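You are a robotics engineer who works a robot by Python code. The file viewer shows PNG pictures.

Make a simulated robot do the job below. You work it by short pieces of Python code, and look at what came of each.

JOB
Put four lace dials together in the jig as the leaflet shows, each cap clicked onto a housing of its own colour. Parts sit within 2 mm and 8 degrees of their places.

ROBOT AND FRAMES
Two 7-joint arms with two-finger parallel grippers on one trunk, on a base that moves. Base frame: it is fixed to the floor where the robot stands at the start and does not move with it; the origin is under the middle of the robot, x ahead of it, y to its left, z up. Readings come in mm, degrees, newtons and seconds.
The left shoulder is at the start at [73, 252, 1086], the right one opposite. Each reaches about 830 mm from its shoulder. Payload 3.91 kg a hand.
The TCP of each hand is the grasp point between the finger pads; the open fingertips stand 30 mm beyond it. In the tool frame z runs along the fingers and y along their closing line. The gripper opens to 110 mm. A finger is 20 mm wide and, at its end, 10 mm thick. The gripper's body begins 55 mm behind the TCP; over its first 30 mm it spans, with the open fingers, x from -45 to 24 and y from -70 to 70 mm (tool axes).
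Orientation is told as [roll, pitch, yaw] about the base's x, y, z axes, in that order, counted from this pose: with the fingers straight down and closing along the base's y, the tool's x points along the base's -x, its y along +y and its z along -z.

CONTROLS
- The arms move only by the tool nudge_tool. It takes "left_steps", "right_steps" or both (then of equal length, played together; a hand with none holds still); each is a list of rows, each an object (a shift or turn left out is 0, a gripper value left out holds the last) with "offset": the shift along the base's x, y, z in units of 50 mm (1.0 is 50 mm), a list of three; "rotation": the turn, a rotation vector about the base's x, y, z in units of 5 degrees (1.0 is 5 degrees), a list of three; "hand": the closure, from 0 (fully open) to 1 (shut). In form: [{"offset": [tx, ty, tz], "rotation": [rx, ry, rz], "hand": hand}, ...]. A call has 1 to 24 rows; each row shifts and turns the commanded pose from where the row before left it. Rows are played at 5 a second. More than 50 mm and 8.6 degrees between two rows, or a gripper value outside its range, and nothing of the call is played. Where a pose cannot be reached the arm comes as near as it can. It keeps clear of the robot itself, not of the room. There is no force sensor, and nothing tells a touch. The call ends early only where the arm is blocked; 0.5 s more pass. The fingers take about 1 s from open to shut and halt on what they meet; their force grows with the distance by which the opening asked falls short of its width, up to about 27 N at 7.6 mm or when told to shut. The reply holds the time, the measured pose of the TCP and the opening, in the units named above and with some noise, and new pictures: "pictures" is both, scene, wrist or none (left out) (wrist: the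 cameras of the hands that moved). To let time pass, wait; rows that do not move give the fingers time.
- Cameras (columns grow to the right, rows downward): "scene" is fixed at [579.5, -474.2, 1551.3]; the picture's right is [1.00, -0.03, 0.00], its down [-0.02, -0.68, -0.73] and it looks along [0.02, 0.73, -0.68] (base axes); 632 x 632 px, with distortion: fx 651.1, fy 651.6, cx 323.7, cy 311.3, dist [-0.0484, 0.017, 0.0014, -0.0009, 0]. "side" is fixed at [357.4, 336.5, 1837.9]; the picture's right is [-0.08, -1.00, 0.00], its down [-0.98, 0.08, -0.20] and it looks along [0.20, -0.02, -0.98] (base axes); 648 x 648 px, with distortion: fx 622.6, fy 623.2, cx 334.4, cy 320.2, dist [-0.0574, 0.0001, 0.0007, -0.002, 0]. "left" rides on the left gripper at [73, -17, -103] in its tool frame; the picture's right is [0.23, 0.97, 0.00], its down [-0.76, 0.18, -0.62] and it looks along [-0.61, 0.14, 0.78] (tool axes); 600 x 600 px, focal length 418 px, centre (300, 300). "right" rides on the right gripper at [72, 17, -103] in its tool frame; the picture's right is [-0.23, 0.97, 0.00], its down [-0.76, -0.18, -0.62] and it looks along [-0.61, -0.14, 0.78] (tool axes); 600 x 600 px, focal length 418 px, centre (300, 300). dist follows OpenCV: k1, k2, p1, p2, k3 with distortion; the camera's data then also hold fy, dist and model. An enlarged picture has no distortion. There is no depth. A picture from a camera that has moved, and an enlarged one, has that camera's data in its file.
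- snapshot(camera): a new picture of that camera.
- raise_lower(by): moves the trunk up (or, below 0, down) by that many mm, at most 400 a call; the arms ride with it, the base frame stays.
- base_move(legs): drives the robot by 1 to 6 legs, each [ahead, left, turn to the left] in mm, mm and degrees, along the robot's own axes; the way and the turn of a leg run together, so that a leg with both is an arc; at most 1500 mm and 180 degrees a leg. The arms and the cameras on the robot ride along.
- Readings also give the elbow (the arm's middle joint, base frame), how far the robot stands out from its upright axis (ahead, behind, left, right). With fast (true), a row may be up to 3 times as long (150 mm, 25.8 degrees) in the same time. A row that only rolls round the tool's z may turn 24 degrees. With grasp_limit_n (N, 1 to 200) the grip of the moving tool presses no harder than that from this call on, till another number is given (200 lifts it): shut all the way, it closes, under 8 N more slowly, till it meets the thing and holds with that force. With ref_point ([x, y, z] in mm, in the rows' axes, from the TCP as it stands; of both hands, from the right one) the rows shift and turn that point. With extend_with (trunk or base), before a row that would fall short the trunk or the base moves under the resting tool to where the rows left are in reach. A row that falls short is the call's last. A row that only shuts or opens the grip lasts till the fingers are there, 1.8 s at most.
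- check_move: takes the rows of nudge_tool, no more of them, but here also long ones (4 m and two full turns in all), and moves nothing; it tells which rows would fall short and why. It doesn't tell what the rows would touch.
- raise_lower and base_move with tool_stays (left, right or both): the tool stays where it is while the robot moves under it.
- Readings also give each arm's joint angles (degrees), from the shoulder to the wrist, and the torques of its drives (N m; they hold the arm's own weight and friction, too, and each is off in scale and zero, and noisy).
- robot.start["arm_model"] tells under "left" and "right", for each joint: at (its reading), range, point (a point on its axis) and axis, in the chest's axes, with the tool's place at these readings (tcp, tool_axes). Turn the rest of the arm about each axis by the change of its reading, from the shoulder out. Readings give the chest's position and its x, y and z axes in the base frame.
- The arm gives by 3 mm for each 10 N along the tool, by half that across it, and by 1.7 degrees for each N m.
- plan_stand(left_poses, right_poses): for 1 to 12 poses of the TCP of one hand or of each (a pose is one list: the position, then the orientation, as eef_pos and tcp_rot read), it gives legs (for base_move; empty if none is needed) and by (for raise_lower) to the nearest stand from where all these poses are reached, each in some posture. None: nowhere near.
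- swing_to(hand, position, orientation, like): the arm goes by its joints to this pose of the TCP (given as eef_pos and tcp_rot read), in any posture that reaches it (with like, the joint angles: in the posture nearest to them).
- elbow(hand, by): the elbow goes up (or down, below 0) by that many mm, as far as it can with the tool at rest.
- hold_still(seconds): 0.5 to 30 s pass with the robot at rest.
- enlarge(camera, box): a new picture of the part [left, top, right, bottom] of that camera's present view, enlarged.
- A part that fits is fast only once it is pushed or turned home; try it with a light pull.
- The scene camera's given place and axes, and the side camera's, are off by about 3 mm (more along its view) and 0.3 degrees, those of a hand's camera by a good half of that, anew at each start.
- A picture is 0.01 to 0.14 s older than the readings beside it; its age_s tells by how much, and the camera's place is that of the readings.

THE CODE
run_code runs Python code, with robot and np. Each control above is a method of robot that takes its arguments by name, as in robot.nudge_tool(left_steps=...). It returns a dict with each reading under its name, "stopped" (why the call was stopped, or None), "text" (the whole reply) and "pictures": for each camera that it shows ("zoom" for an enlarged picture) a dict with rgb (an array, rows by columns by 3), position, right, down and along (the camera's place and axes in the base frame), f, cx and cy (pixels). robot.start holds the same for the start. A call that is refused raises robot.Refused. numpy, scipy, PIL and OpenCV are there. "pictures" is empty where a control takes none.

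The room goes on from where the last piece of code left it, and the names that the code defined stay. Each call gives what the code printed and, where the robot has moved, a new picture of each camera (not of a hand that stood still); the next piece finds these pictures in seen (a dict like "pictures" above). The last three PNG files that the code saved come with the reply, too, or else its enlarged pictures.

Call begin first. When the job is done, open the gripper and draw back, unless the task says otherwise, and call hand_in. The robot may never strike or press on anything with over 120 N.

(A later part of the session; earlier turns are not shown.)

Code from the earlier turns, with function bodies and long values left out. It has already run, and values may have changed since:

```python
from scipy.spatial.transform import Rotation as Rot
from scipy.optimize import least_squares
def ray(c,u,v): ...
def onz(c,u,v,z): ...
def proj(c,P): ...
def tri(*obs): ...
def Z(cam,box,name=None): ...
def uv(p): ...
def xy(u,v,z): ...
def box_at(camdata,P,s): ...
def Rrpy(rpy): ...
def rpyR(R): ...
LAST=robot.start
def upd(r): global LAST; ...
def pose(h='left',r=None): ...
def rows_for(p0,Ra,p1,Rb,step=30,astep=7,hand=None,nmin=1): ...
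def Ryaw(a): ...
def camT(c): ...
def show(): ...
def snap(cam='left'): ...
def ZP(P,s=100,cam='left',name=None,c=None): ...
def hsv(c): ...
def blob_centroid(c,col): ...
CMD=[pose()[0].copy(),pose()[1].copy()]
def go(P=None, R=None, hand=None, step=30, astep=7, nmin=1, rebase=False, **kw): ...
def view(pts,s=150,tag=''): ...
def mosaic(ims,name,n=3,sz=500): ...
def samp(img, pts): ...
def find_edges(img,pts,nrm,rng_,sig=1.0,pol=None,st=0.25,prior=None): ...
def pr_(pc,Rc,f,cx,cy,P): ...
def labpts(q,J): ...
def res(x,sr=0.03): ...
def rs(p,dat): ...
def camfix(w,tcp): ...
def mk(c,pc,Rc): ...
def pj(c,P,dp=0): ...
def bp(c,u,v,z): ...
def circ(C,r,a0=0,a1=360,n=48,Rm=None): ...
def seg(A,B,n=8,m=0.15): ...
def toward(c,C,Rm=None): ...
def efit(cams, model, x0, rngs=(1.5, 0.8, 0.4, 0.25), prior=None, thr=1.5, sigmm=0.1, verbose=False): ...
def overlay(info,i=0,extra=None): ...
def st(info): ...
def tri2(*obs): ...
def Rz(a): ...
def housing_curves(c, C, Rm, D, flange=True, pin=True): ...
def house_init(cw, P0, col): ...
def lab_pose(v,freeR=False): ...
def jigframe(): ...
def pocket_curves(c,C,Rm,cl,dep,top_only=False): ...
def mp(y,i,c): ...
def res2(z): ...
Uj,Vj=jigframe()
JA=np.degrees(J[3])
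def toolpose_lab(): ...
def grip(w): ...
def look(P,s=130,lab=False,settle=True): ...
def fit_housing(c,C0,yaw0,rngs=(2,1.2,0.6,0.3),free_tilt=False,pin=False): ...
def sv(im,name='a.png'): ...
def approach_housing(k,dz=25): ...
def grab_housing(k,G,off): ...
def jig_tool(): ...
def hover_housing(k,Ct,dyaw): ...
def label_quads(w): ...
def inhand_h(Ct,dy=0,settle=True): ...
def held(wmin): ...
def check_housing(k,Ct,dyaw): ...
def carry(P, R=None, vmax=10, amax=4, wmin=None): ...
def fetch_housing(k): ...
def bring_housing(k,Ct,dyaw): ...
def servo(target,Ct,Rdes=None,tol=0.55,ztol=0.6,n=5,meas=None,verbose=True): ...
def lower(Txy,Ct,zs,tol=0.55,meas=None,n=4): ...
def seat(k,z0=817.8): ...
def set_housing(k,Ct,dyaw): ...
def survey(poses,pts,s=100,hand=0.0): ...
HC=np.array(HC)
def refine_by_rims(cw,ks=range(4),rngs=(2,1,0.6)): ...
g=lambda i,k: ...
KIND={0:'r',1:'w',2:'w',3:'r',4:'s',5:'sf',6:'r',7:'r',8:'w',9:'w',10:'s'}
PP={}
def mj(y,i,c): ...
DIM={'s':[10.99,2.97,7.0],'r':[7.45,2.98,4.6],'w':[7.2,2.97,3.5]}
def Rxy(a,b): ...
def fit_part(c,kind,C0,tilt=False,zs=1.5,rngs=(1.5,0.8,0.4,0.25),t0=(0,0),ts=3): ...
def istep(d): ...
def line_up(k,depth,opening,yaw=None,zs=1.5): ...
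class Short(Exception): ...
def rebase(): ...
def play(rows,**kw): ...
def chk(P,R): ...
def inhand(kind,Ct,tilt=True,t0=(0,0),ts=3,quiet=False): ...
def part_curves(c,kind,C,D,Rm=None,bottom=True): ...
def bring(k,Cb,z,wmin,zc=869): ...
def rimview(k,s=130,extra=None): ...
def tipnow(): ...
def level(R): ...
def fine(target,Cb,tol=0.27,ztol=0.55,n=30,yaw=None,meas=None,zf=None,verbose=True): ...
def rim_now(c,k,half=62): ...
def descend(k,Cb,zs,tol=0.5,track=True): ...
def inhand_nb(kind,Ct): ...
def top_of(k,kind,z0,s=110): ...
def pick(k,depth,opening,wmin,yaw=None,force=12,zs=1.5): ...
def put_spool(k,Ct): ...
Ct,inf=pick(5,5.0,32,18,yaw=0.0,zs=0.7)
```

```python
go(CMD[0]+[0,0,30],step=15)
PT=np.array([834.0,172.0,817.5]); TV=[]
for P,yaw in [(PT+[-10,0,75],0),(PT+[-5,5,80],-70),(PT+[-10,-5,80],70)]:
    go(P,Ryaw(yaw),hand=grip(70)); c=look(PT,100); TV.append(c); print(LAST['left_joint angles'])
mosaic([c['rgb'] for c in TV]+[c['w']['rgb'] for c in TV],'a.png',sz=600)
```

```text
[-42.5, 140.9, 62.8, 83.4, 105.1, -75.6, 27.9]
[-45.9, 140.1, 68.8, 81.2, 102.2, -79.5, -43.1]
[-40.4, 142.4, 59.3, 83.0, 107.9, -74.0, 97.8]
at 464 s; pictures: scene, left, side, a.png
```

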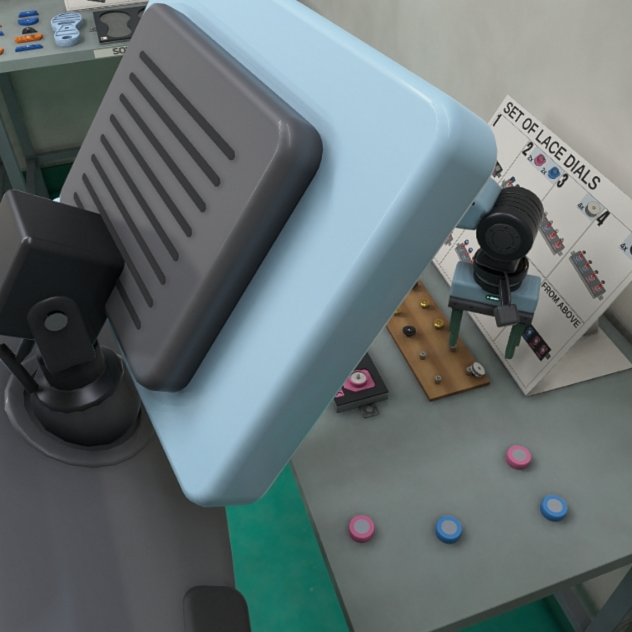

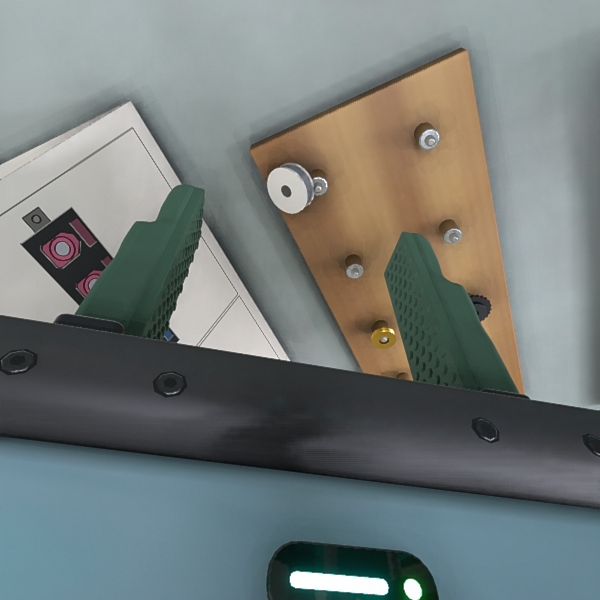

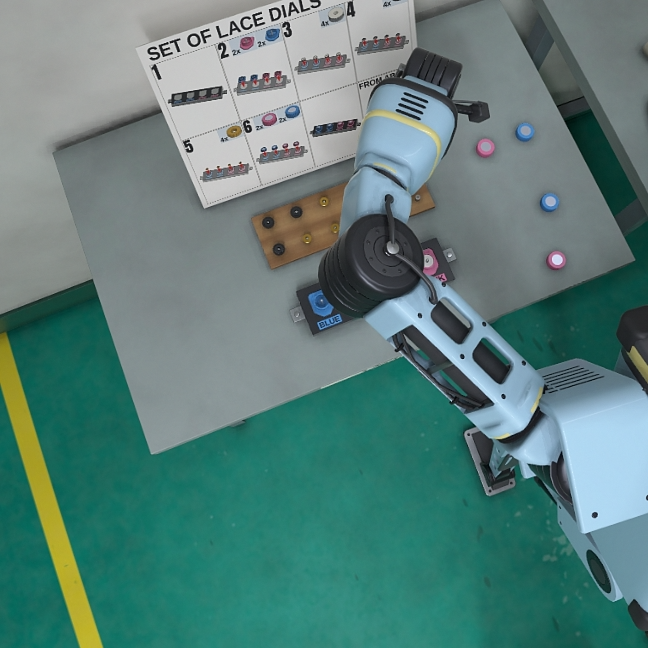

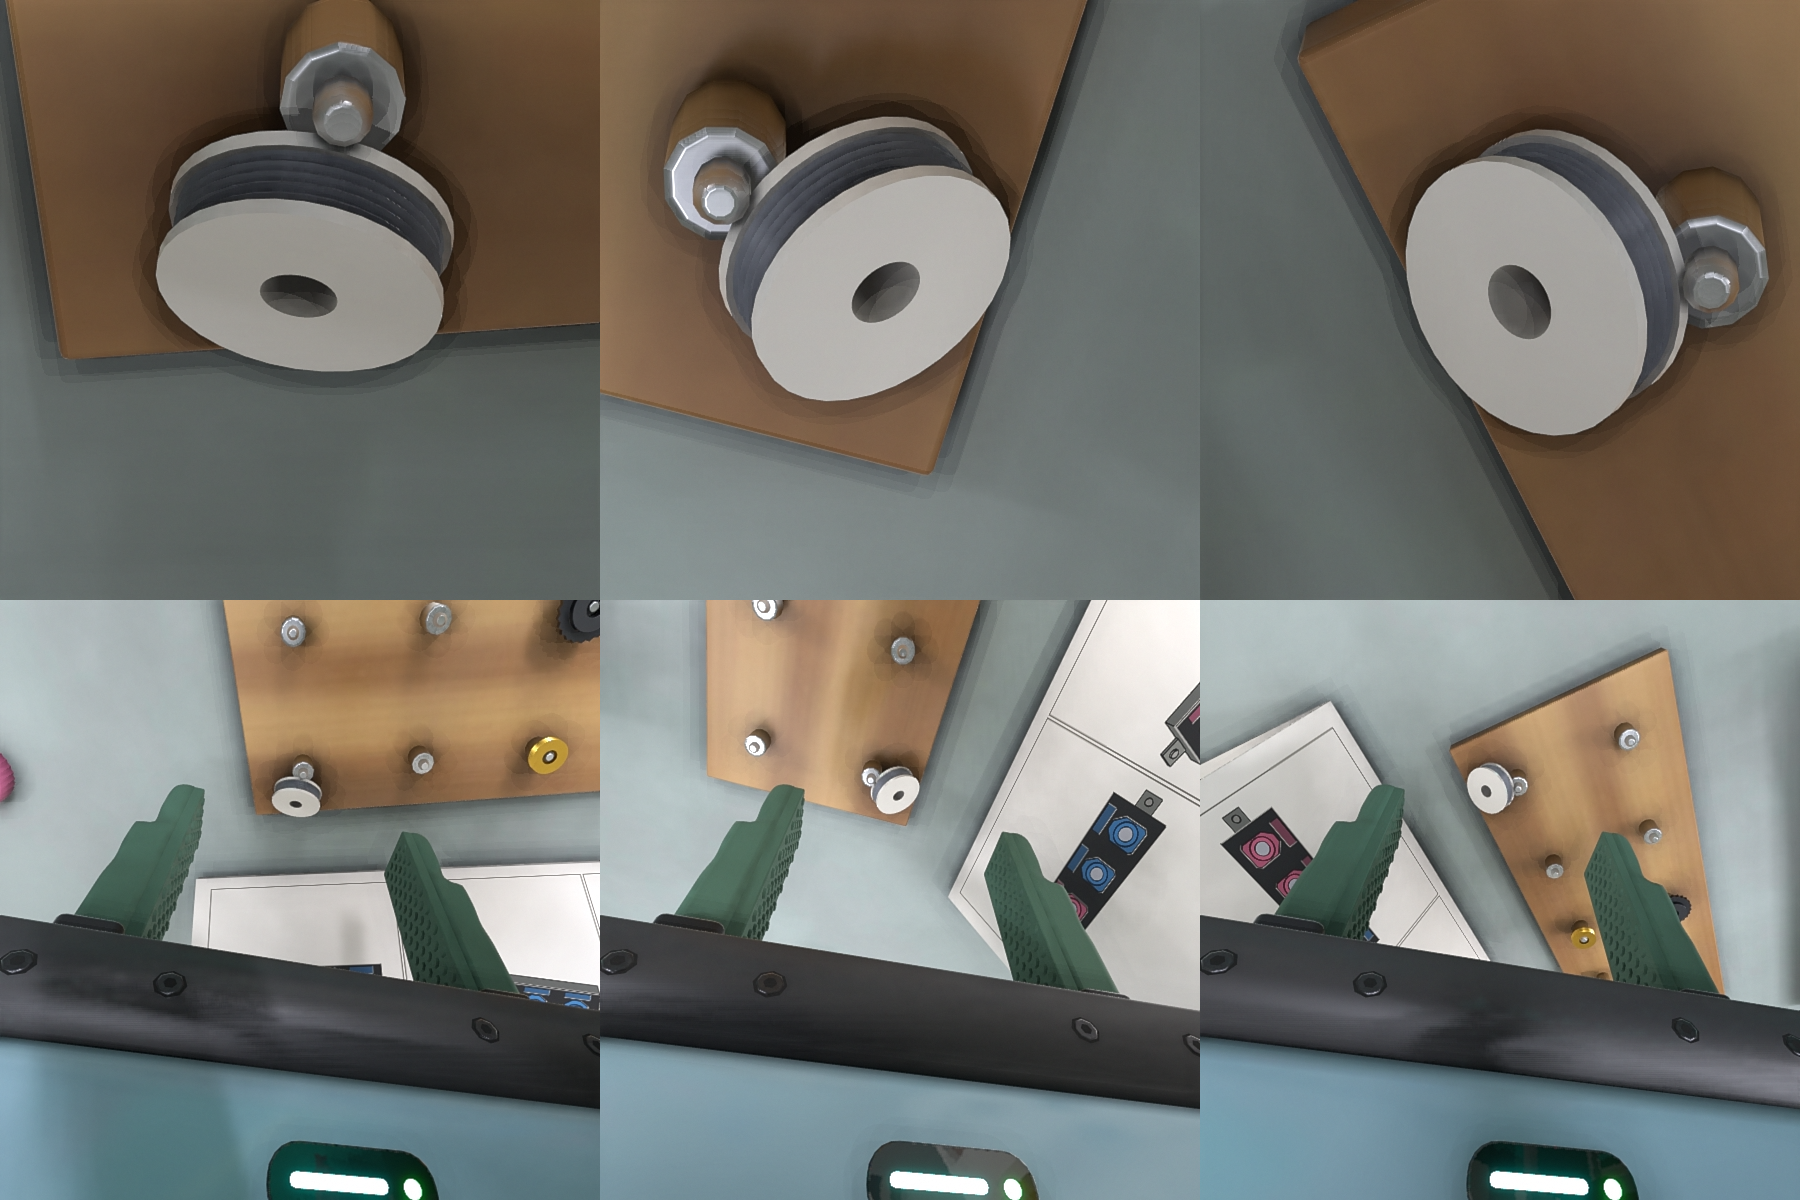

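```python
C0,e=tri2((TV[0],298,295),(TV[1],285,292),(TV[2],320,302)); print(C0,e)
print('peg tip',tri2((TV[0],342,125),(TV[1],118,202),(TV[2],510,290)))
d0=[]
for c,px in zip(TV,[(298,295),(285,292),(320,302)]):
    d=c['Rc']@np.array([(px[0]-c['cx'])/c['f'],(px[1]-c['cy'])/c['f'],1]); d/=np.linalg.norm(d); r_=C0-c['pc']; d0.append(r_-d*(r_@d))
m=lambda y,i,c:part_curves(c,'s',y[:3]-y[5+3*i:8+3*i],DIM['s'],Rxy(y[3],y[4]))
yt,inf=efit(TV,m,np.r_[C0,0,32,np.ravel(d0)],rngs=(1.5,1,0.6,0.3),prior=lambda y:y[5:]/0.5,thr=1.0)
print(yt,st(inf)); NT=Rxy(*yt[3:5])[:,2]; print(NT,np.degrees(np.arccos(NT[2])),np.degrees(np.arctan2(NT[1],NT[0])))
mosaic([overlay(inf,i) for i in range(3)],'a.png',sz=600)
```

```text
[832.71 172.03 818.17] [0.46 0.4  0.07]
peg tip (array([817.95, 172.06, 820.22]), array([0.58, 0.59, 0.04]))
[832.56 171.88 819.16   1.69  34.42  -0.19   0.12  -0.04   0.38  -0.87  -0.16  -0.08   0.11   0.23] inl 262/267/258 med 0.009
[ 0.57 -0.03  0.82] 34.464339515703266 -2.8066994532563294
at 464 s; pictures: a.png
```

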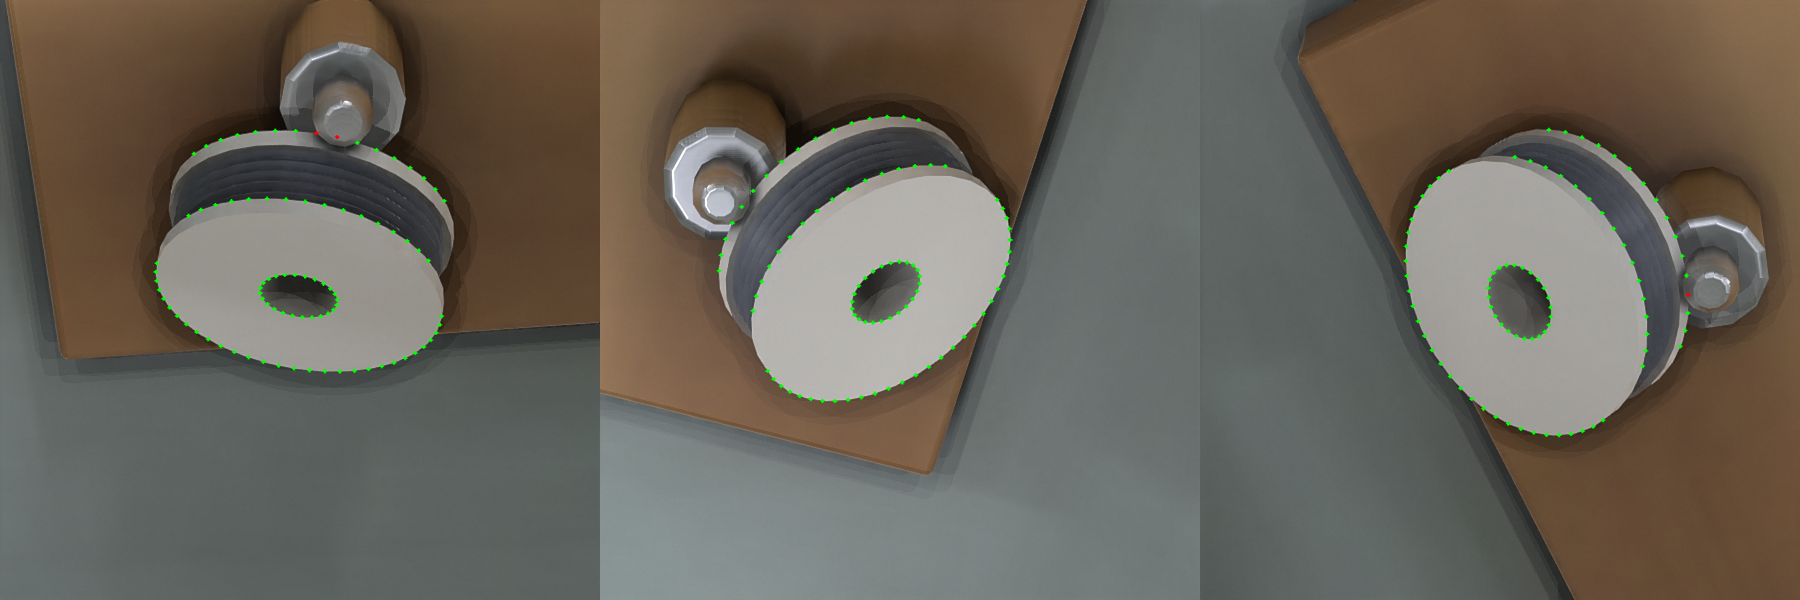

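```python
CT0=yt[:3].copy(); TT0=yt[3:5].copy()
Gt=np.array([833.6,171.9,811.6+30])
def meas_tilt():
    c=look(CT0,100); yy,inf=fit_part(c,'s',CT0,tilt=True,t0=TT0,ts=0.5,zs=1.0); return yy[:3]-CT0+Gt-c['tool'],yy,inf
go(Gt+[0,0,45],Ryaw(-2.8),hand=grip(34)); go(Gt+[0,0,19],step=10)
e,yy,inf=meas_tilt(); print(e+[0,0,19],yy,st(inf))
if inf['inl']>60 and np.linalg.norm(e+[0,0,19])<4:
    go(CMD[0]+np.round(e),step=4)
    for it in range(3):
        e,yy,inf=meas_tilt(); print(e,yy,st(inf))
        if np.abs(e).max()<0.65 or np.abs(e).max()>3 or it==2: break
        istep(e)
sv(overlay(inf)); ZP(CT0,104,'scene',name='b.png'); print(LAST['left_joint angles'])
```

```text
[-2.25 -0.29  0.07] [832.76 172.32 819.29   1.62  34.54] inl 89/89/86 med 0.008
[ 0.28 -0.56  0.27] [832.63 172.31 818.77   1.66  34.42] inl 87/88/86 med 0.007
[-47.9, 143.0, 61.8, 79.8, 103.3, -71.1, 24.3]
at 470 s; pictures: scene, left, side, a.png, b.png
```

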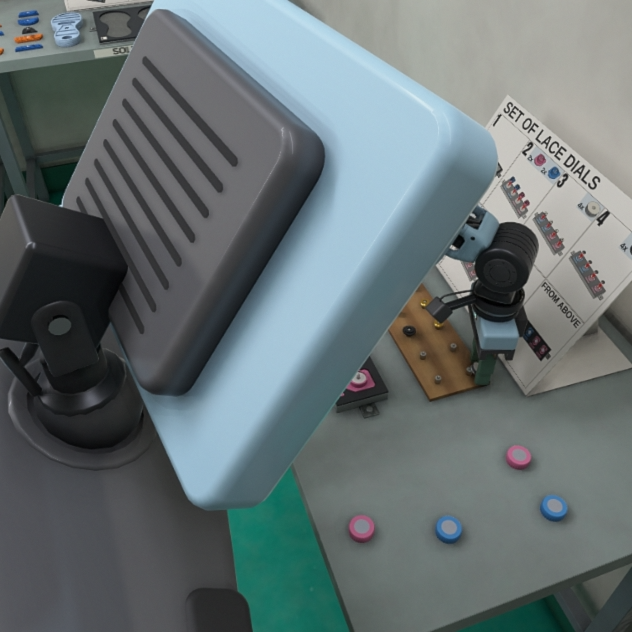

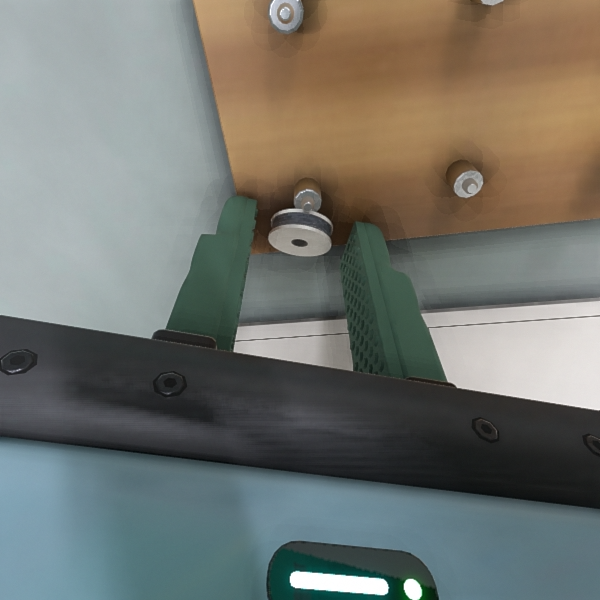

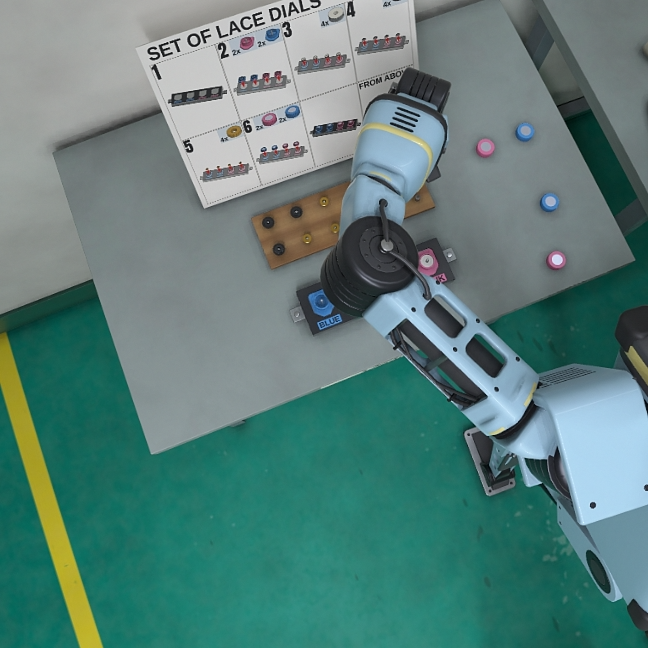

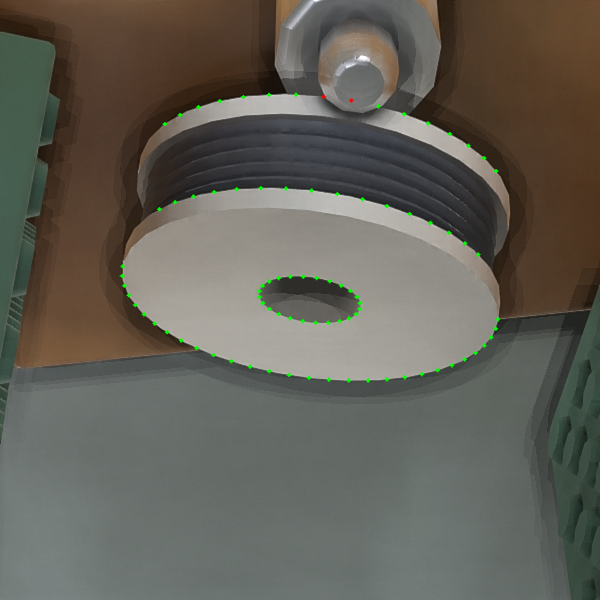

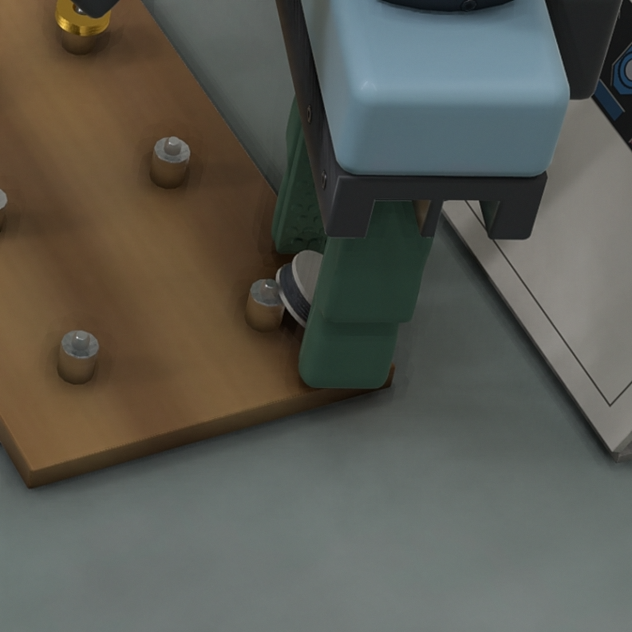

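```python
go(hand=1.0,grasp_limit_n=12); upd(robot.hold_still(seconds=0.5)); print(LAST['left_gripper_width'])
Ct=np.array([1.0,0,22.5])
Ct,nt,inf=inhand('s',Ct,t0=TT0,ts=8)
carry(CMD[0]+[2,0,4],vmax=2); carry(CMD[0]+[0,0,14],vmax=4,wmin=18)
Ct,nt,inf=inhand('s',Ct,t0=TT0,ts=8); print(nt); sv(overlay(inf))
```

```text
20.0
t 472.1 w 20.0 in hand [ 0.59 -0.13 21.72] tilt [ 3.11 33.77] inl 72/74/86 med 0.007
t 475.5 w 20.0 in hand [ 0.56 -0.13 21.78] tilt [ 3.11 33.72] inl 74/74/86 med 0.006
[-0.56 -0.02 -0.83]
at 476 s; pictures: scene, left, side, a.png
```

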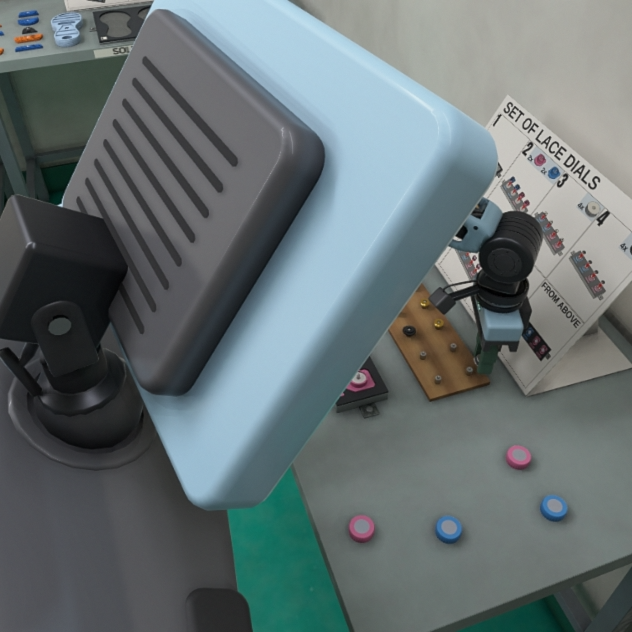

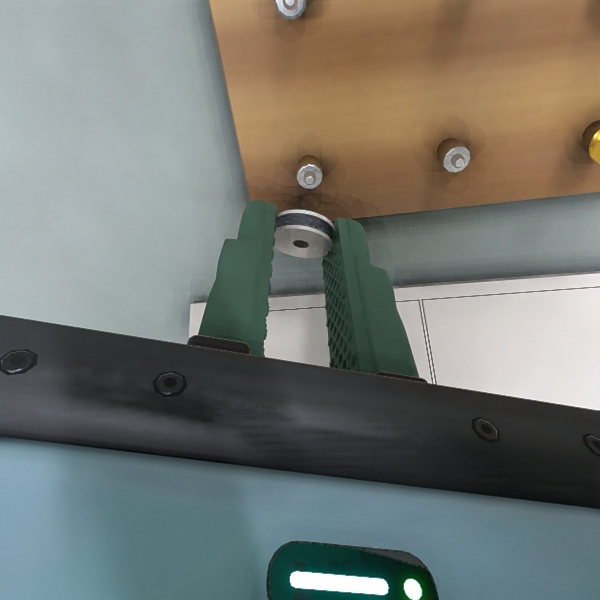

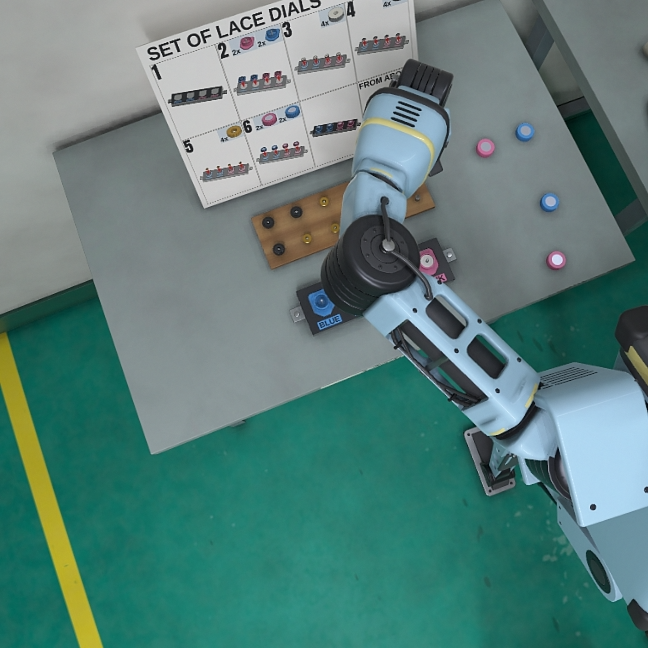

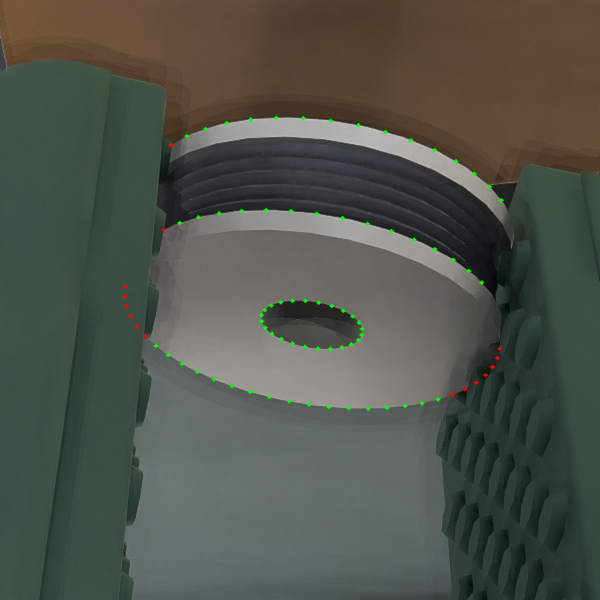

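```python
nt=nt/np.linalg.norm(nt)
def lows(R):
    cb=R@(Ct-7*nt); n=R@nt; sp=cb[2]-11*np.hypot(n[0],n[1]); fi=min((R@np.array([x,0,30]))[2] for x in (-10,10))
    return cb,sp,fi,np.degrees(np.arccos(n[2]))
for th in (15,20,25,30,34):
    R=Rot.from_rotvec(-np.radians(th)*Vj).as_matrix()@Ryaw(JA); print(th,lows(R))
Rt=Rot.from_rotvec(-np.radians(22)*Vj).as_matrix()@Ryaw(JA); cb,sp_,fi,_=lows(Rt)
spot=xy(807,-53,807.15)
Pend=np.r_[spot[:2]-cb[:2],807.15+0.9-min(sp_,fi)]; print(Pend,chk(Pend,Rt))
carry(np.r_[Pend[:2],Pend[2]+24],Ryaw(JA),wmin=18); carry(Pend+[0,0,20],Rt,amax=3,wmin=18); print(LAST['left_joint angles'])
c=look(spot,200); sv(c['rgb']); print(c['tool']-CMD[0])
```

```text
15 (array([  2.71,   0.86, -27.81]), np.float64(-31.355837559084975), np.float64(-31.565965239697253), np.float64(18.813197684088923))
20 (array([  5.02,   1.56, -27.45]), np.float64(-30.0844317690837), np.float64(-31.610980056833935), np.float64(13.830160502895115))
25 (array([  7.29,   2.25, -26.89]), np.float64(-28.587732321611803), np.float64(-31.415416228506494), np.float64(8.865740177061236))
30 (array([  9.5 ,   2.93, -26.13]), np.float64(-26.89064181360692), np.float64(-30.98076211353316), np.float64(3.9900573128936396))
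34 (array([ 11.22,   3.45, -25.37]), np.float64(-25.623354916383036), np.float64(-30.46305621135872), np.float64(1.3302760685985693))
[780.32 187.54 839.61] every row is in reach
[-38.7, 126.7, 55.3, 111.3, 72.9, -59.3, 69.1]
[ 0.78  1.27 -0.68]
at 481 s; pictures: scene, left, side, a.png
```

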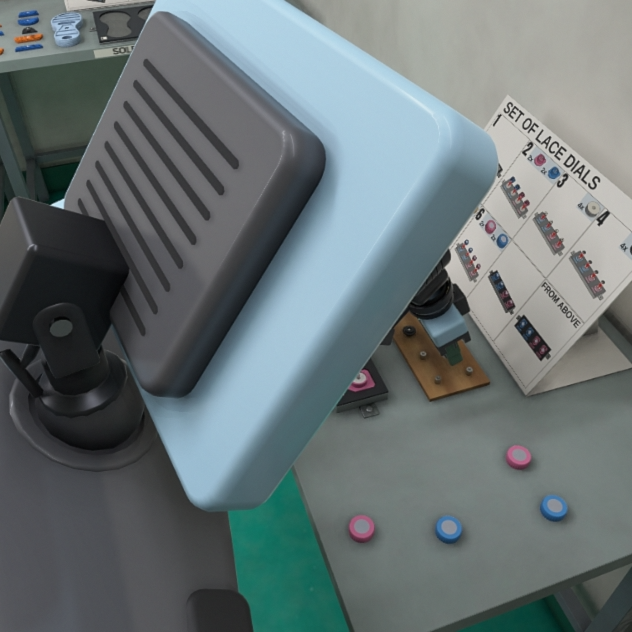

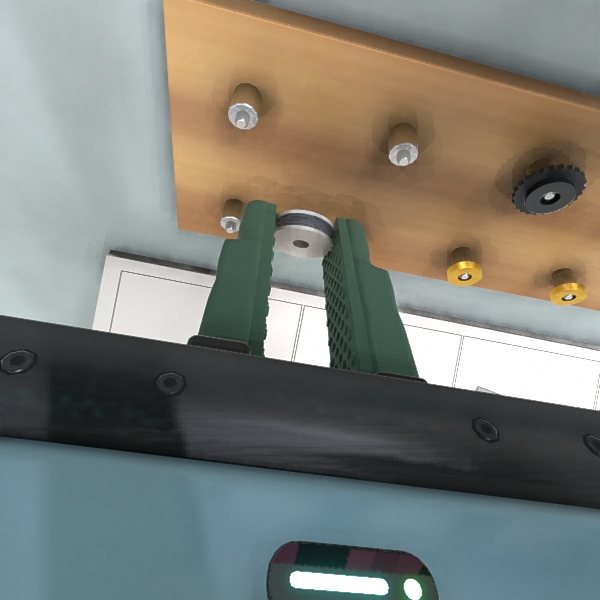

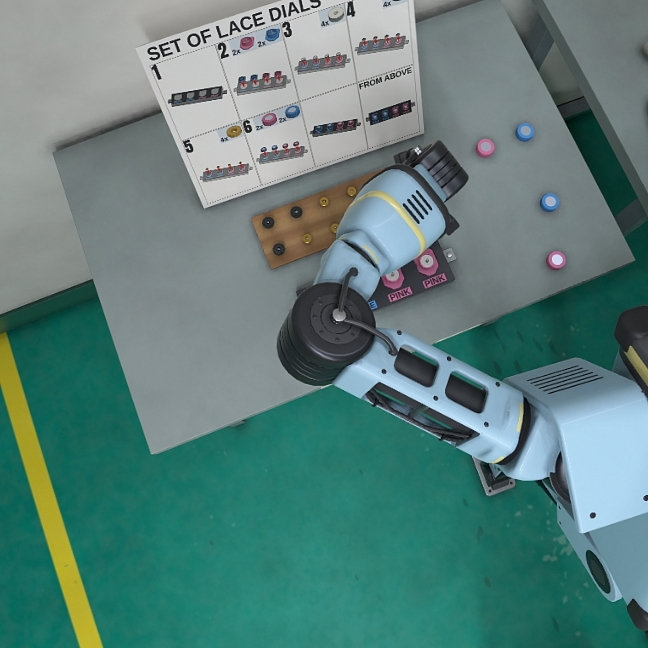

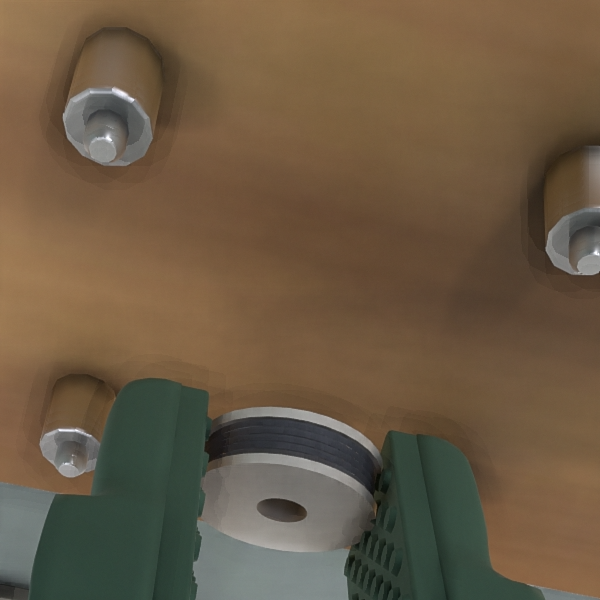

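```python
pts=np.array([xy(780.6,-78.7,820.6),xy(780.9,-26.7,820.6),xy(832.6,-79.0,820.6)])
s_=least_squares(lambda d:np.r_[(pj(c,pts,d)-np.array([(103,149),(588,265),(68,470)])).ravel(),d/0.5],np.zeros(3)); print(s_.x,s_.fun)
tool=c['tool']+s_.x; d=Pend-tool; print(d)
carry(CMD[0]+np.round(d),vmax=4,wmin=18)
c=look(spot+[0,0,5],150); a=c['rgb']; print(c['tool']-Pend)
go(hand=grip(31)); upd(robot.hold_still(seconds=1))
go(CMD[0]+[0,0,25],step=6); go(xy(807,-53,875),Ryaw(JA))
c=look(spot+[0,0,7],130); mosaic([a,c['rgb']],'a.png',n=2,sz=600)
```

```text
[ 0.24 -0.39 -0.18] [-0.58  0.86  0.   -0.91  0.54 -0.1   0.48 -0.78 -0.37]
[ -1.02  -0.88 -19.14]
[0.97 0.07 0.4 ]
at 488 s; pictures: scene, left, side, a.png
```

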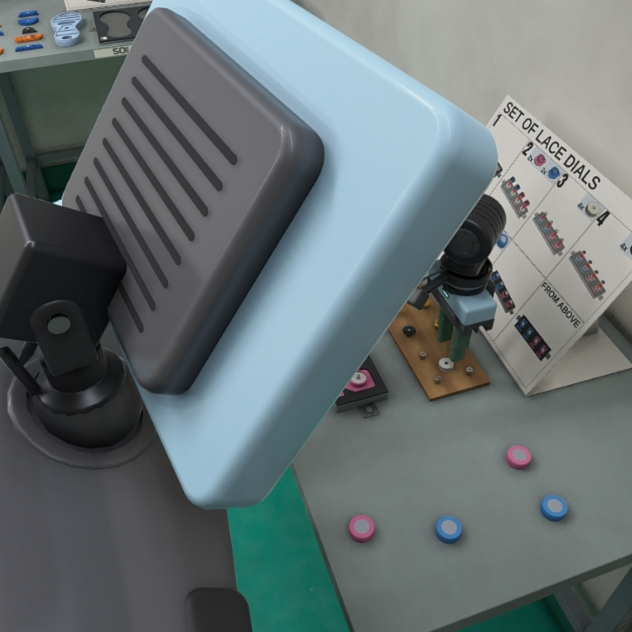

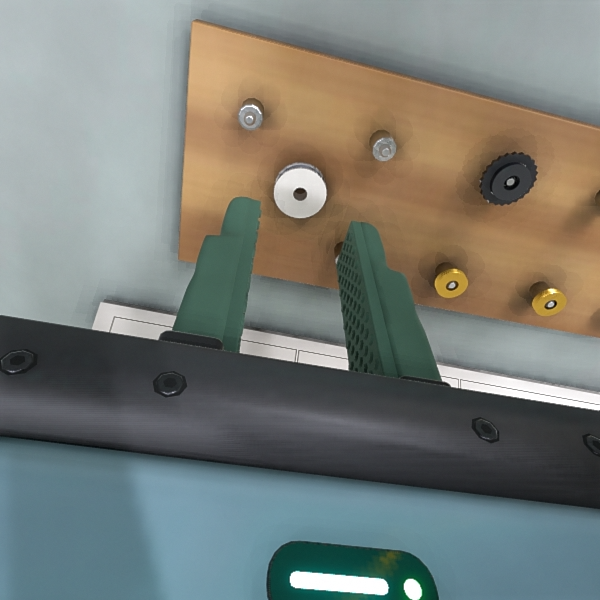

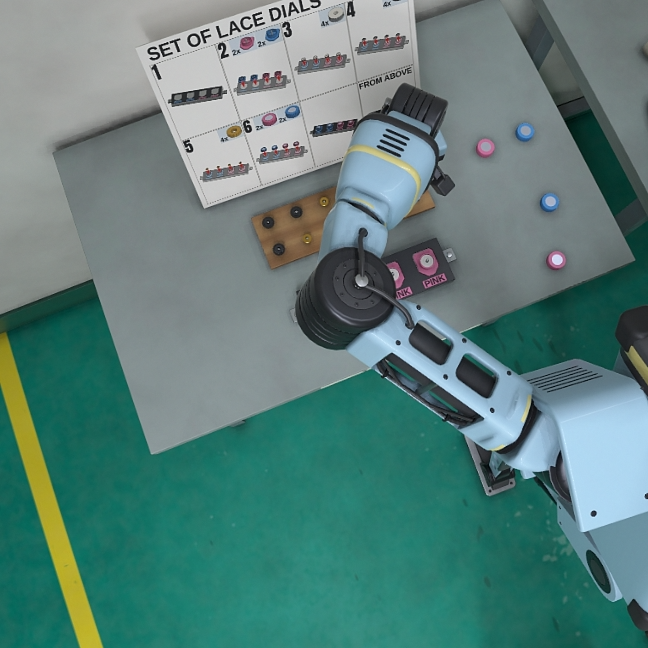

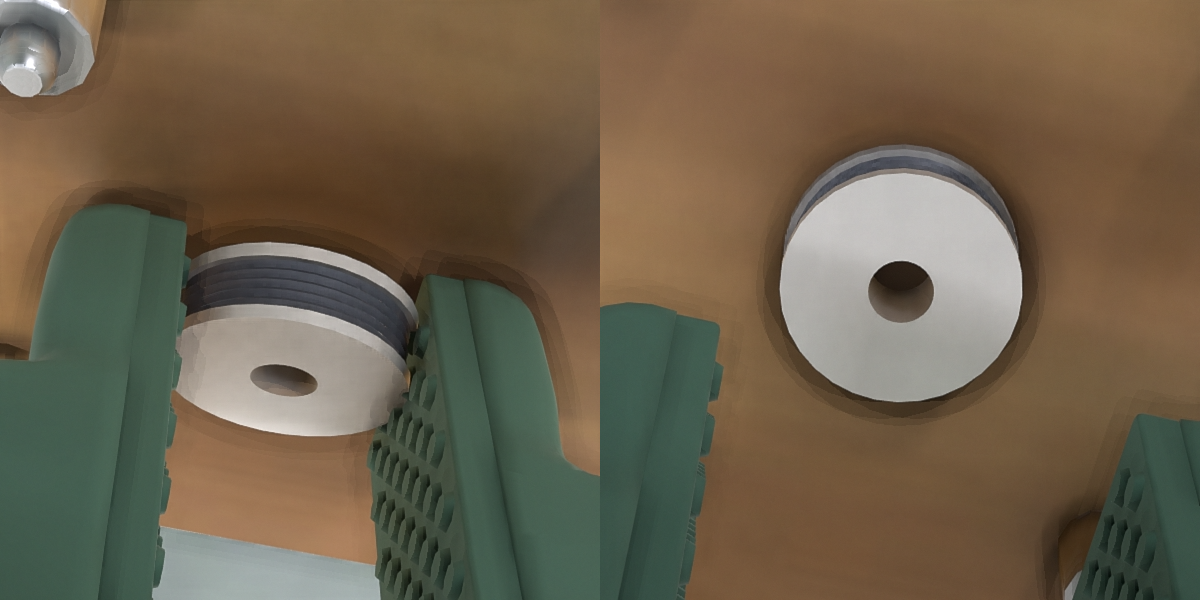

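```python
def descend(k,Cb,zs,tol=0.5,track=True,zpin=832.2):
    p,R=jig_tool()
    for zt in zs:
        e=np.r_[HC[k][:2],zt]-(p+R@Cb); engaged=(p+R@Cb)[2]<zpin-1.5
        go(CMD[0]+np.round(e)*([0,0,1] if engaged and np.abs(e[:2]).max()<0.9 else 1),nmin=2)
        for it in range(4):
            c=look(HC[k],120,lab=True); p,R=c['tool'],c['R']
            if track:
                yy,inf=rim_now(c,k)
                if inf['inl']>28 and np.linalg.norm(yy-HC[k][:2])>0.15: print('  housing moved',yy-HC[k][:2],st(inf)); HC[k][:2]=yy
            e=np.r_[HC[k][:2],zt]-(p+R@Cb); print('  z %.1f'%zt,'err',e,'w',LAST['left_gripper_width'])
            lim=0.56 if zt>zpin-1 else (0.85 if track else 1.45)
            if np.abs(e[:2]).max()<=lim or it==3 or np.abs(e).max()>2.6: break
            go(CMD[0]+np.round(e)*[1,1,0])
        if np.abs(e[:2]).max()>lim+0.15 or abs(e[2])>1.6: return e,False
    return e,True
KIND[11]='sf'; PP[11]=bp(c,301,291,814.15); print(uv(PP[11]))
Ct,inf=pick(11,5.0,31,18,zs=0.7)
put_spool(0,Ct)
```

```text
[806.3  -52.97 814.15]
above [-1.22 -0.64  1.16] inl 86/87/86 med 0.011 [ 0.06  0.11 16.79]
above [-0.13  0.19  0.07] inl 87/87/86 med 0.009 [-0.05  0.05 16.79]
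at grip [-0.06  0.46  0.07] inl 86/87/86 med 0.011
t 495.8 w 20.0 in hand [-0.08 -0.04 24.84] tilt [-0.1   0.14] inl 71/75/86 med 0.011
arrive [-1.16  1.25 -0.86]
t 506.2 w 20.0 in hand [-0.07 -0.04 24.83] tilt [-0.15  0.15] inl 65/69/86 med 0.012
fine 18 [[-0.3, 0.26, -0.04], [-0.35, 0.22, 0.06], [-1.2, 0.17, -0.44], [-0.14, 0.1, -0.51]] rpy [ 0.05 -0.09 12.54]
  z 832.6 err [-0.11  0.14 -0.28] w 19.7
  z 830.6 err [ 0.02  0.2  -0.27] w 19.7
  z 828.6 err [ 0.1   0.22 -0.14] w 19.7
  z 825.6 err [ 0.08  0.25 -0.08] w 19.7
in hand now [-0.15 -0.02 24.99] tilt [-0.1  -0.09] inl 57/57/70 med 0.011
!! off by [ 1.77 -3.67 -0.76] []
top of s in 0 z 824.62 [-0.06 -0.24] inl 48/54/54 med 0.016
at 535 s; pictures: scene, left, side, a.png
```

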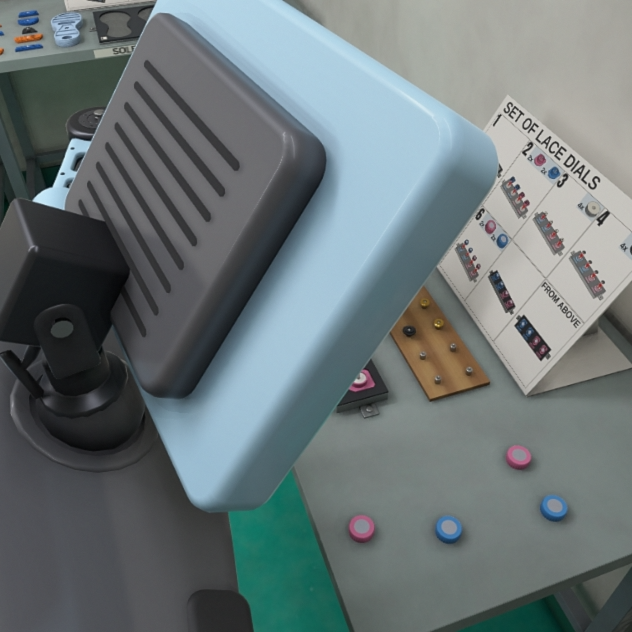

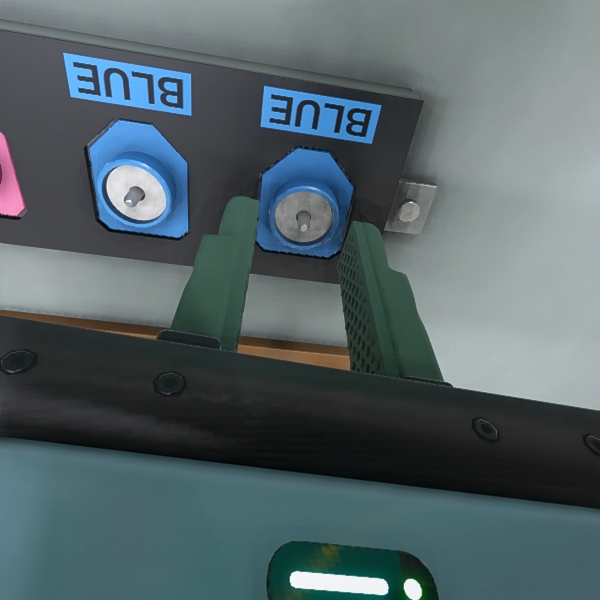

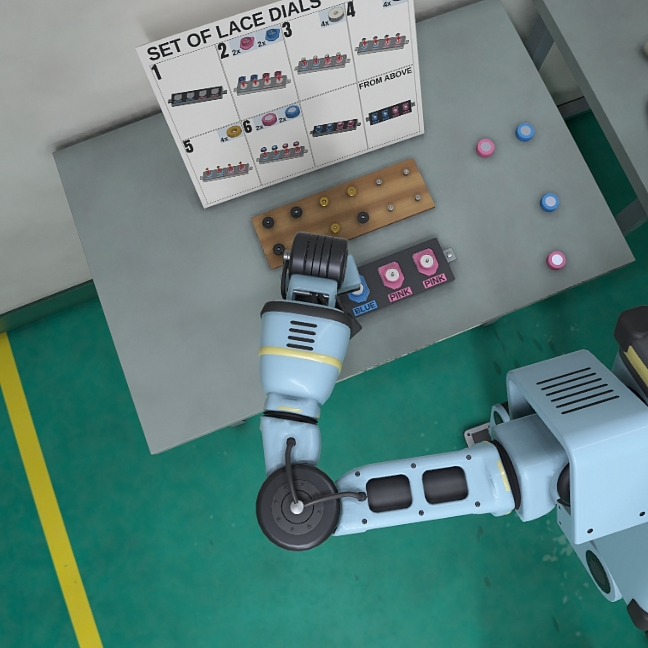

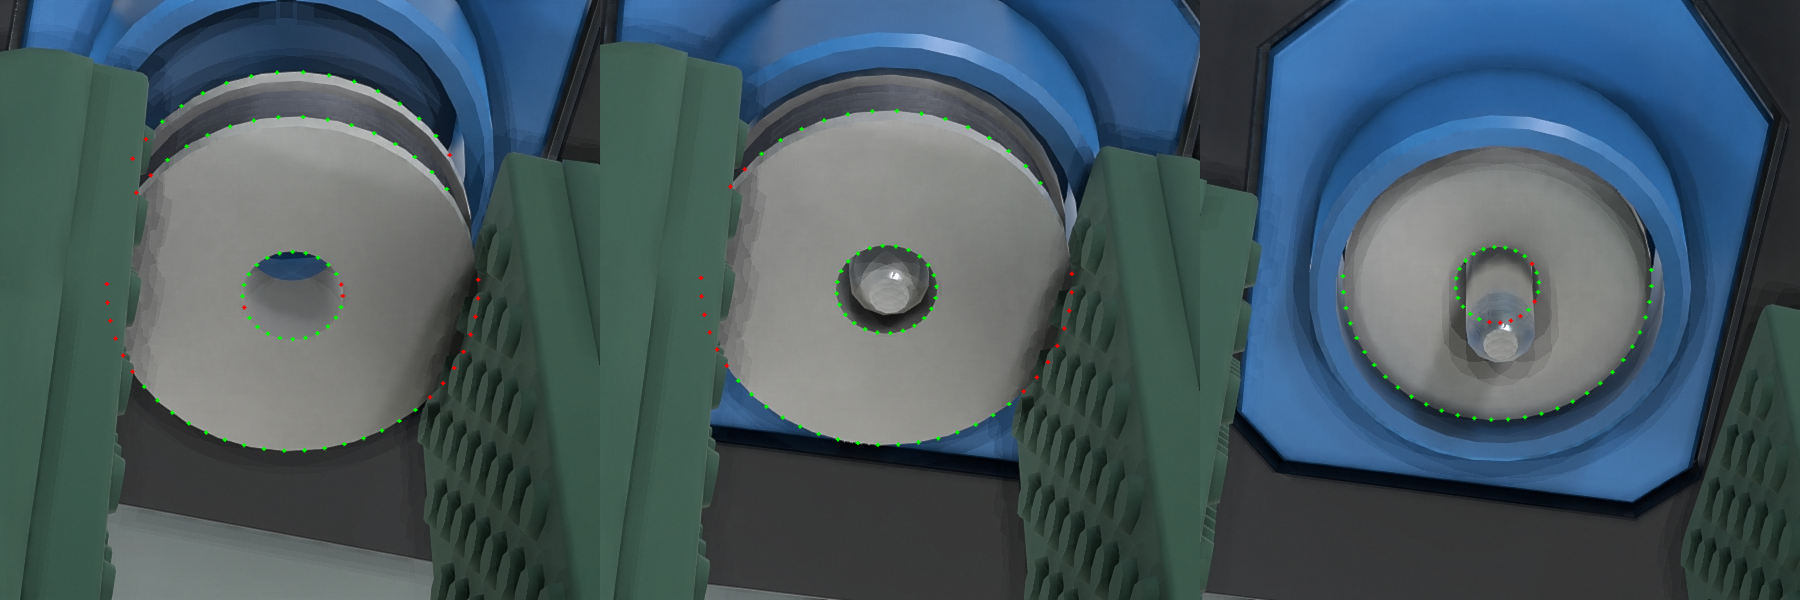

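```python
a=Z('side',[370,0,420,50])['rgb']
go(CMD[0]+[0,0,15]); rebase()
def pick(k,depth,opening,wmin,yaw=None,force=12,zs=1.5,tilt=True):
    kind=KIND[k]; rebase()
    e,inf=line_up(k,depth,opening,yaw,zs)
    if e is None or np.abs(e).max()>1.3: sv(overlay(inf)); raise Short('not lined up')
    go(hand=1.0,grasp_limit_n=force); upd(robot.hold_still(seconds=0.5))
    carry(CMD[0]+[0,0,7],vmax=2.5)
    if not held(wmin): raise Short('lost')
    Ct,nt,inf=inhand(kind,np.array([0,0,30-depth-0*e[2]]),tilt=tilt)
    return Ct,inf
e,inf=line_up(3,5.5,32,zs=0.7)
mosaic([a,overlay(inf)],'a.png',n=2,sz=600)
```

```text
!! off by [-3.95 -1.56 -2.2 ] []
above [2.29 0.91 1.64] inl 33/45/44 med 0.039 [ 0.14 -0.01 16.38]
above [ 0.02 -0.05 -1.18] inl 32/45/44 med 0.049 [ 0.33 -0.02 16.35]
above [-1.23 -0.22  0.6 ] inl 30/45/44 med 0.045 [ 0.26 -0.08 16.36]
at grip [ 1.7  -0.5  -2.42] inl 32/45/44 med 0.048
at 544 s; pictures: scene, left, side, a.png
```

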